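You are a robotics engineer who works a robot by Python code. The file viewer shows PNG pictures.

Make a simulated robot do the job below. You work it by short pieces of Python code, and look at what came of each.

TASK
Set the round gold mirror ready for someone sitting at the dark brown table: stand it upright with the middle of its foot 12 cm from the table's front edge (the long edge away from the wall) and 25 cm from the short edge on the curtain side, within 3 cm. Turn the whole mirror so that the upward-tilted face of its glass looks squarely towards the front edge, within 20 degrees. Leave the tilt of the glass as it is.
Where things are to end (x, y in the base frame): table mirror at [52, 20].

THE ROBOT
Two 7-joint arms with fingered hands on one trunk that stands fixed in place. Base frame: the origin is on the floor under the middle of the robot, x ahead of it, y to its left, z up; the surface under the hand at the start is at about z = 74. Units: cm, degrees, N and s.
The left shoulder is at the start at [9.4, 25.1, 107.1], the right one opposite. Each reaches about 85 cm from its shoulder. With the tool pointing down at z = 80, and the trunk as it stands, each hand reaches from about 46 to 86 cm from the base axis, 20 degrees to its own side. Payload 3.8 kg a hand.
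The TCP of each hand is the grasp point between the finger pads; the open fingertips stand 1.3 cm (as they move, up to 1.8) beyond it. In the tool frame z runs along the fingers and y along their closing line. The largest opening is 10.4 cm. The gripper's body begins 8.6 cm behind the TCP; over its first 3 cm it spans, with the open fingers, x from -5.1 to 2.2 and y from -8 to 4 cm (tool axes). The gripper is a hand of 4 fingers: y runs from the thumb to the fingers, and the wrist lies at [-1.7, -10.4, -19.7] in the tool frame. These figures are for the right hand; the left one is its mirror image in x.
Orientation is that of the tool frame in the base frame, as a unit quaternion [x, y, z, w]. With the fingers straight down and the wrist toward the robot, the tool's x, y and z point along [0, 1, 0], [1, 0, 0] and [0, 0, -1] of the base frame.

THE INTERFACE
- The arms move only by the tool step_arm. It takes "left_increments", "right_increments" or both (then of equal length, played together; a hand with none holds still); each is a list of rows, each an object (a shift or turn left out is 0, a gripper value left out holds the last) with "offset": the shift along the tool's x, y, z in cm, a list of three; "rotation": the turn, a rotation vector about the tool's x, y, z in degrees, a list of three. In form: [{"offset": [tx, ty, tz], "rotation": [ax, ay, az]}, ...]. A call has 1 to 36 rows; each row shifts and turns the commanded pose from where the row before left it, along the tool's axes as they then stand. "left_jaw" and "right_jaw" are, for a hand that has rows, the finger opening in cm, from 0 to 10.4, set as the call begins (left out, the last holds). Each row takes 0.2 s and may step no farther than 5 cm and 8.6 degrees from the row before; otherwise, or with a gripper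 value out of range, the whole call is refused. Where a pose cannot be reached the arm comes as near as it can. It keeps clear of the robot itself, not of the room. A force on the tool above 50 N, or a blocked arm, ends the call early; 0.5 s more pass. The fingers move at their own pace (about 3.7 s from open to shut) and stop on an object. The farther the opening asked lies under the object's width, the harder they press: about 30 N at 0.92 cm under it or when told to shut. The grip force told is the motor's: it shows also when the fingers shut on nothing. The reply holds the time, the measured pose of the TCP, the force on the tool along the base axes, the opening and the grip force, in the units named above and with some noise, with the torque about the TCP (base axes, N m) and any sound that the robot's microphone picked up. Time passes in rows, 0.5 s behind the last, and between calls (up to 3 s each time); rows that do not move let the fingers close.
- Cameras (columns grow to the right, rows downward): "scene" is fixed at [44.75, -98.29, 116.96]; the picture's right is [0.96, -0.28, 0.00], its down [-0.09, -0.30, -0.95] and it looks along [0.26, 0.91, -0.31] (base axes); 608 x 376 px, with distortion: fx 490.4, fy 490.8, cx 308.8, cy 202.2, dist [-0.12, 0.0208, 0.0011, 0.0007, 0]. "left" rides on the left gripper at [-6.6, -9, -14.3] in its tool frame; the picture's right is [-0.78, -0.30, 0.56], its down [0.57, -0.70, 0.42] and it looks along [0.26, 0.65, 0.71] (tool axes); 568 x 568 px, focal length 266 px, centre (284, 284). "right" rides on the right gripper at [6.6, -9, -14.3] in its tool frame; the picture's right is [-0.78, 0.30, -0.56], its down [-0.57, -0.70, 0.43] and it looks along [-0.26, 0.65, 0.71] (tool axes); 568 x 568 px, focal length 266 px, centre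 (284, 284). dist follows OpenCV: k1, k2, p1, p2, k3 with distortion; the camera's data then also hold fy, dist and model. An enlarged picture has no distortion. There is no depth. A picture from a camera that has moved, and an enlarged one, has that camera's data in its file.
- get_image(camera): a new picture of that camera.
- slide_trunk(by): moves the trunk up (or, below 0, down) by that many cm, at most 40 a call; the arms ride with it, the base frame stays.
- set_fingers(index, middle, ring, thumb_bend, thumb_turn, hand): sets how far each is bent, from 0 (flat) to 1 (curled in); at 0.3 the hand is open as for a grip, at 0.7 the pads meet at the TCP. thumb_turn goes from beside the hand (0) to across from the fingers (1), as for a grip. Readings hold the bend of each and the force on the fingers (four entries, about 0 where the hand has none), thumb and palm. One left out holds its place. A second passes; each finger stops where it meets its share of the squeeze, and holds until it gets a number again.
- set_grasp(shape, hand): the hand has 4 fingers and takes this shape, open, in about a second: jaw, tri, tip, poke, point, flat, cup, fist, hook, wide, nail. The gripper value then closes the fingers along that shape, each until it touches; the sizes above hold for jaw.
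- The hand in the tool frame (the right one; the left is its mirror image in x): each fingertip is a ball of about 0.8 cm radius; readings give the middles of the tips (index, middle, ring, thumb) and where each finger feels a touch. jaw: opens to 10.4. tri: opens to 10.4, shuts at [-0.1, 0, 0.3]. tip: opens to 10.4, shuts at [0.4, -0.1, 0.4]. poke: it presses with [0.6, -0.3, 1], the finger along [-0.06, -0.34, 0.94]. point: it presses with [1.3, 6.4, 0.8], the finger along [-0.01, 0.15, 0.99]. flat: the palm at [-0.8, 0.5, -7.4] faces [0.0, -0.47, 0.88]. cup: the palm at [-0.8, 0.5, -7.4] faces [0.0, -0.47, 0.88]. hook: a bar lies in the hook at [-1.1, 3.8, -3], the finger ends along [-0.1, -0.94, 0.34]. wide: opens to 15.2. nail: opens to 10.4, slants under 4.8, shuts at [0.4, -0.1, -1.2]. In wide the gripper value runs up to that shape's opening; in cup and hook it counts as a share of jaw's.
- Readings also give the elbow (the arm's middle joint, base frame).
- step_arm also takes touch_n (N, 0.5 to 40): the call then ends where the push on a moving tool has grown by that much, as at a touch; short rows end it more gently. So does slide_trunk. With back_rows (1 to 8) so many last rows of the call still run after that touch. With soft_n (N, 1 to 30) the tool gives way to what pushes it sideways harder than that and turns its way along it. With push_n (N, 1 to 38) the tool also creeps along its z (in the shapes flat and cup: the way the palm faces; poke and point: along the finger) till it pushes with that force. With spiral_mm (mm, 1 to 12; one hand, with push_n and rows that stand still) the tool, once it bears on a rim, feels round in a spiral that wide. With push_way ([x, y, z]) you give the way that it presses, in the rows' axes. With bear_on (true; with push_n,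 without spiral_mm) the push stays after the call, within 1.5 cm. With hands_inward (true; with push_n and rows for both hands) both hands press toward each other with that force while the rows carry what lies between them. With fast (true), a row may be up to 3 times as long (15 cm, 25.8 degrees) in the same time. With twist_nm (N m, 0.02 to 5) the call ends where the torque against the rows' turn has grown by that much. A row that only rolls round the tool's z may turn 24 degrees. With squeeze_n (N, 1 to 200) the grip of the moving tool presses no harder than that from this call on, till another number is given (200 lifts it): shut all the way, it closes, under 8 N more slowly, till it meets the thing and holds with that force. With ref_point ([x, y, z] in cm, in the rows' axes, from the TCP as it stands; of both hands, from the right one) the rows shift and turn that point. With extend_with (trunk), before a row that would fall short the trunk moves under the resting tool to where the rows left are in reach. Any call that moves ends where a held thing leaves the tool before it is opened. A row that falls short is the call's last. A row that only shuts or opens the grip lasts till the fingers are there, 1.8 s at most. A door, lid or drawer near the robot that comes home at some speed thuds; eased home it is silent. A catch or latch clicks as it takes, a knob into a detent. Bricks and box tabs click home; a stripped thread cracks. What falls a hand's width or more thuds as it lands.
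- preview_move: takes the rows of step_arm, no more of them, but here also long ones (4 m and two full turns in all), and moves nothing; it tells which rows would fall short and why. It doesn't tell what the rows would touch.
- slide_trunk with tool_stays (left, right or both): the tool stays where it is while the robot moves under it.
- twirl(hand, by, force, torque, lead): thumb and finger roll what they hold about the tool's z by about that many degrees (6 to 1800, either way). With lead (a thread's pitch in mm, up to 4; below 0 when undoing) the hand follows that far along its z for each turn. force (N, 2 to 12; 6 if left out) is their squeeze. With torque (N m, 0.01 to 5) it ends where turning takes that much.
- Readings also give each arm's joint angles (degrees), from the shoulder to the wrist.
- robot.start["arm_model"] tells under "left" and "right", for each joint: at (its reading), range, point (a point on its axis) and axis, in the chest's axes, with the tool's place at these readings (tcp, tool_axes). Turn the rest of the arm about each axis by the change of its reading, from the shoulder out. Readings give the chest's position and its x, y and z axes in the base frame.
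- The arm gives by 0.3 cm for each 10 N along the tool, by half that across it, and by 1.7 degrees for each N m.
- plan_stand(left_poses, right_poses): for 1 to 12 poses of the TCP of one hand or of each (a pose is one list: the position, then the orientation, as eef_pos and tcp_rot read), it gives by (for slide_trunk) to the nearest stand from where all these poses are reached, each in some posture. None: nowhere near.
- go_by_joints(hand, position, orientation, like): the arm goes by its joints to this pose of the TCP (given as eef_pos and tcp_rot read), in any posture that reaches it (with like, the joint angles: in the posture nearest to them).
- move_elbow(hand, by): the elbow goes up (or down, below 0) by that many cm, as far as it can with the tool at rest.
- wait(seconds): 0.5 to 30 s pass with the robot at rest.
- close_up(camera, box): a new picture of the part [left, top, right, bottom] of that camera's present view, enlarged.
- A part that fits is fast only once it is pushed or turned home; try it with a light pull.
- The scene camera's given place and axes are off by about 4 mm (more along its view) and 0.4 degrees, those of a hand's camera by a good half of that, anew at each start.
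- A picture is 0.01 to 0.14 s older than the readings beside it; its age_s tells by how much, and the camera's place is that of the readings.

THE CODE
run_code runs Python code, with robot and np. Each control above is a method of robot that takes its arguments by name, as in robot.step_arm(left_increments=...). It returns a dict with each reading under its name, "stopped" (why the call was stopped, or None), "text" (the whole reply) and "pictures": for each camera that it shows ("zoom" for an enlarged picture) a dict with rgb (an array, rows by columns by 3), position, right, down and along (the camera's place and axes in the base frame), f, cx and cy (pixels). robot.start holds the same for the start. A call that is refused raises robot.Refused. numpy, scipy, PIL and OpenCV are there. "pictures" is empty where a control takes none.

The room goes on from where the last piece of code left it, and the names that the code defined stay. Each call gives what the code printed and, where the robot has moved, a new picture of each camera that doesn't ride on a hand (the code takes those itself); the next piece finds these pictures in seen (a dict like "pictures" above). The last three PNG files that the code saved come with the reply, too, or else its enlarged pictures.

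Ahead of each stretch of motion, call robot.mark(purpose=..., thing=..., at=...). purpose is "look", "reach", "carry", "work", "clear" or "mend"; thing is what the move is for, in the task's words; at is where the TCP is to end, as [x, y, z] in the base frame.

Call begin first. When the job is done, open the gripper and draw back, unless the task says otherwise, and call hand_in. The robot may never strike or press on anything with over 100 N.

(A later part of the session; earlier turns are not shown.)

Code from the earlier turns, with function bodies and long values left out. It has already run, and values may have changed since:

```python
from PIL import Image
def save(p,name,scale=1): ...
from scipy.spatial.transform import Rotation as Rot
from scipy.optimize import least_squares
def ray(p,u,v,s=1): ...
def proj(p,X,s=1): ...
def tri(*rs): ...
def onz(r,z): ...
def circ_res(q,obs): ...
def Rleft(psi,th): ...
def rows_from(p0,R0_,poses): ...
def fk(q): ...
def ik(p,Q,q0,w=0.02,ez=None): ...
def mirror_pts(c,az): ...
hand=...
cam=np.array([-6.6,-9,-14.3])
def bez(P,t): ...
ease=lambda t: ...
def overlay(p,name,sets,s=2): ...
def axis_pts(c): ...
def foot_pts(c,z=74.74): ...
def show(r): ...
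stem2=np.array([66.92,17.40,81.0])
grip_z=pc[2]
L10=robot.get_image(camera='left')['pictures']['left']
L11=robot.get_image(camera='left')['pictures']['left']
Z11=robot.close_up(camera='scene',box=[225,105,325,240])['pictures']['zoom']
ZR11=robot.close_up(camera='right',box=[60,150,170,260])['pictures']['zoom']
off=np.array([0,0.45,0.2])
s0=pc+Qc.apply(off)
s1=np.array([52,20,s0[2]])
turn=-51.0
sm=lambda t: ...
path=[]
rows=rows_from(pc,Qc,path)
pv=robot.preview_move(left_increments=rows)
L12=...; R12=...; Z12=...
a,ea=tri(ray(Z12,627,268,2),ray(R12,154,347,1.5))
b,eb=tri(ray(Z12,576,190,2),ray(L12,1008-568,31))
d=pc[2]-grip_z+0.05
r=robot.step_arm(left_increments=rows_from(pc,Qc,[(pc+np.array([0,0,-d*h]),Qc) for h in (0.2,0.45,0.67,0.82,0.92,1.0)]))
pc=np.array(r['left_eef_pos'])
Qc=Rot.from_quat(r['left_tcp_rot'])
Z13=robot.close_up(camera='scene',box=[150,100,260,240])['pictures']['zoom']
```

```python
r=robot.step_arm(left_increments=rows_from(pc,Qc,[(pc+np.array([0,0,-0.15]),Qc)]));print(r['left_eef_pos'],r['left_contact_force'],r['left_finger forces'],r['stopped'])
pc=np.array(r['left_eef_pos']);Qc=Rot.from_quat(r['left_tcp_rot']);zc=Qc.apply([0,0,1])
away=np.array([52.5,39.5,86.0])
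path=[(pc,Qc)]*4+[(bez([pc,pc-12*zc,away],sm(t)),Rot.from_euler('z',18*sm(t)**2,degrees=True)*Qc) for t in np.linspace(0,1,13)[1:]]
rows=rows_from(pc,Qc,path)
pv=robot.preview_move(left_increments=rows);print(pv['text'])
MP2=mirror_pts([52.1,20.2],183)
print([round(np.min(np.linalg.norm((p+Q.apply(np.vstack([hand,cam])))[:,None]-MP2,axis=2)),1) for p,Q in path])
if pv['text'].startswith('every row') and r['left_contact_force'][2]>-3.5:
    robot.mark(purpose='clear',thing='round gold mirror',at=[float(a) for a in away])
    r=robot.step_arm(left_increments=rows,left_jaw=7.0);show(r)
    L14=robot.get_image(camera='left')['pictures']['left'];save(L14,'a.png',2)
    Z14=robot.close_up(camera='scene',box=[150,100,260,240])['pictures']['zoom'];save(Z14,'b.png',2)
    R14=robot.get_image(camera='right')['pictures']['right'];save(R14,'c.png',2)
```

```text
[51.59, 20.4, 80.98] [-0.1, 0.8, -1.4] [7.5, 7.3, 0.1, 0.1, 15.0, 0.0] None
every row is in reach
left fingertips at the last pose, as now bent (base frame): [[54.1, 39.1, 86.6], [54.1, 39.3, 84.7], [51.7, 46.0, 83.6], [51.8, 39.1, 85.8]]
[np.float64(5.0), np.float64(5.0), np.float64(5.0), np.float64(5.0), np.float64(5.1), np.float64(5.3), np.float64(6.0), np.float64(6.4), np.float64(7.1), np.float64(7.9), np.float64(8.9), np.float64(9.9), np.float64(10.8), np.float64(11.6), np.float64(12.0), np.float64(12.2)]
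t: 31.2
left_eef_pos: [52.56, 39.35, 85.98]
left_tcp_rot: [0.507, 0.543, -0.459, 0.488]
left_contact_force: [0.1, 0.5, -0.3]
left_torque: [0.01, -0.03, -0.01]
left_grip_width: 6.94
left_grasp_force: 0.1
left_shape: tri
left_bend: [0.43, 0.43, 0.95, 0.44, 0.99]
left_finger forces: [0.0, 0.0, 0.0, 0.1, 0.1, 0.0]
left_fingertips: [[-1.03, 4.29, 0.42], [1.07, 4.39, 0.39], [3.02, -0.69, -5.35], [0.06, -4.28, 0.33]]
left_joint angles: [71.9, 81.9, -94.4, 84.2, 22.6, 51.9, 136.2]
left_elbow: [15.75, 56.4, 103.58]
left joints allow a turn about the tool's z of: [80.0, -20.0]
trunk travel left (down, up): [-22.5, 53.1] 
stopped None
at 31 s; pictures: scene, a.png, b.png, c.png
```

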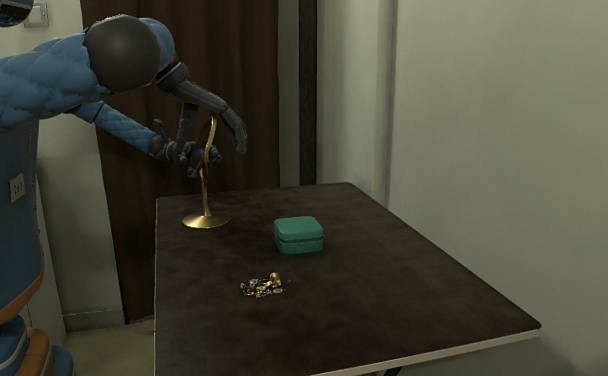

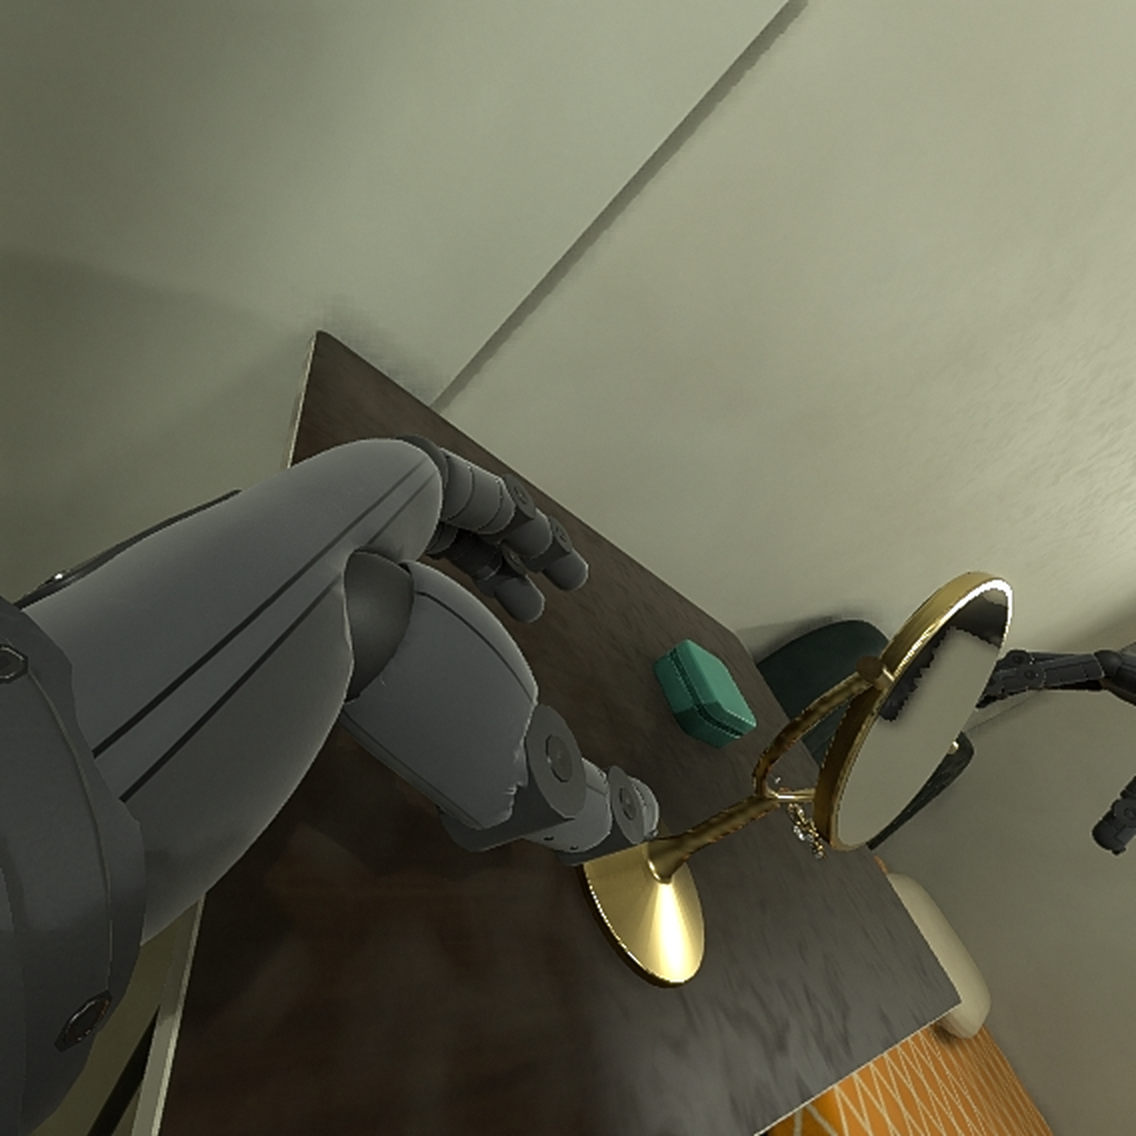

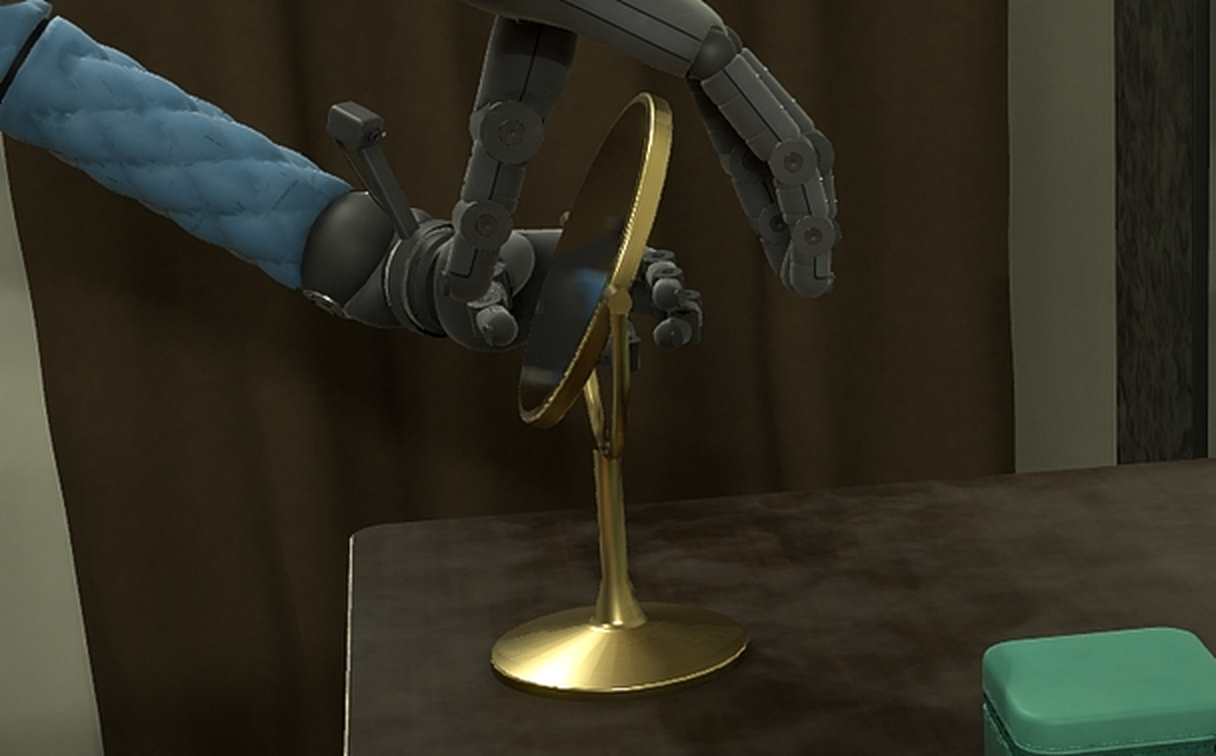

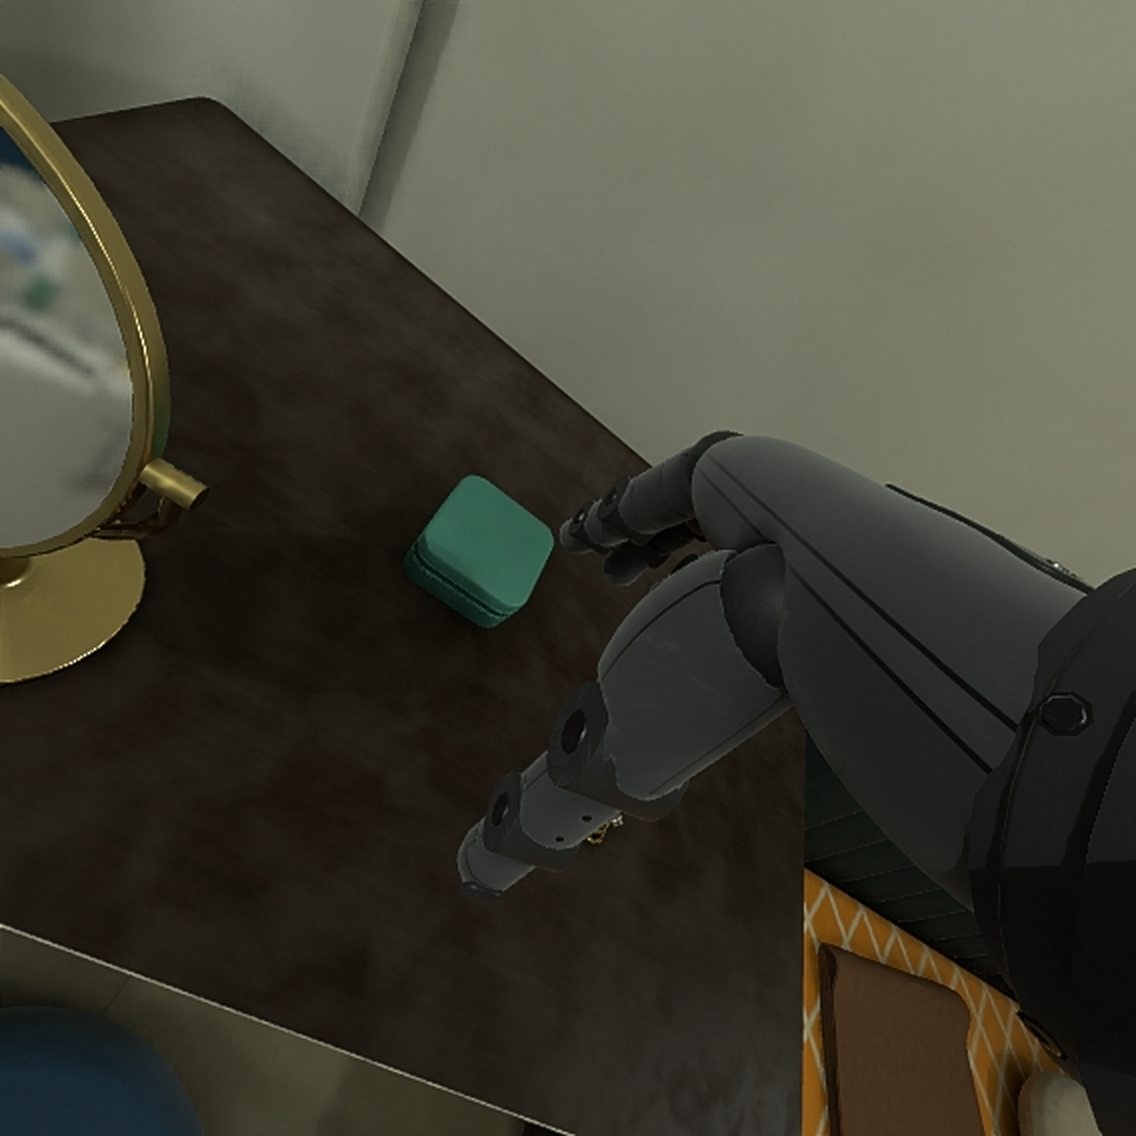

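```python
fRf=[(137,542),(145,575),(135,610),(100,647),(55,672),(5,682)]
fLf=[(586,868),(600,915),(635,962),(672,983),(697,970),(704,935),(692,880)]
f2=least_squares(lambda q:circ_res(np.r_[q[:2],74.5,0,np.pi/2,q[2]],[(R14,fRf,2),(L14,fLf,2)]),[52,20,5.9]);print('foot',f2.x,np.std(f2.fun))
a,ea=tri(ray(Z14,619,301,2),ray(R14,200,497,2));b,eb=tri(ray(Z14,569,217,2),ray(L14,868,668,2))
print(a,b,'heading',np.degrees(np.arctan2(*(b-a)[1::-1]))+90)
gRf=[(0,125),(50,190),(100,280),(127,360),(132,430),(112,490),(65,533),(5,549)]
gLf=[(998,589),(1007,620),(995,668),(955,745),(905,808),(855,845),(837,825),(848,775),(880,705),(925,640),(970,598)]
gSf=[(642,101),(649,135),(636,200),(610,278),(578,355),(548,402),(528,416),(522,390),(535,310),(565,225),(605,140)]
f=least_squares(circ_res,[52,20,93,np.pi,0.4,7.4],args=([(R14,gRf,2),(L14,gLf,2),(Z14,gSf,2)],))
print('glass',f.x[:3],np.degrees(f.x[3:5]),f.x[5],np.std(f.fun))
```

```text
foot [51.99 20.16  5.95] 0.17153593314840937
[52.34 10.81 92.91] [51.32 29.88 92.95] heading 183.06729912809746
glass [51.33 19.95 93.07] [182.43  24.98] 7.602480372009799 0.3106705599947925
at 31 s; pictures: none, as the robot has not moved
```

Request:
hand_in()

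```text
Handed in.
```

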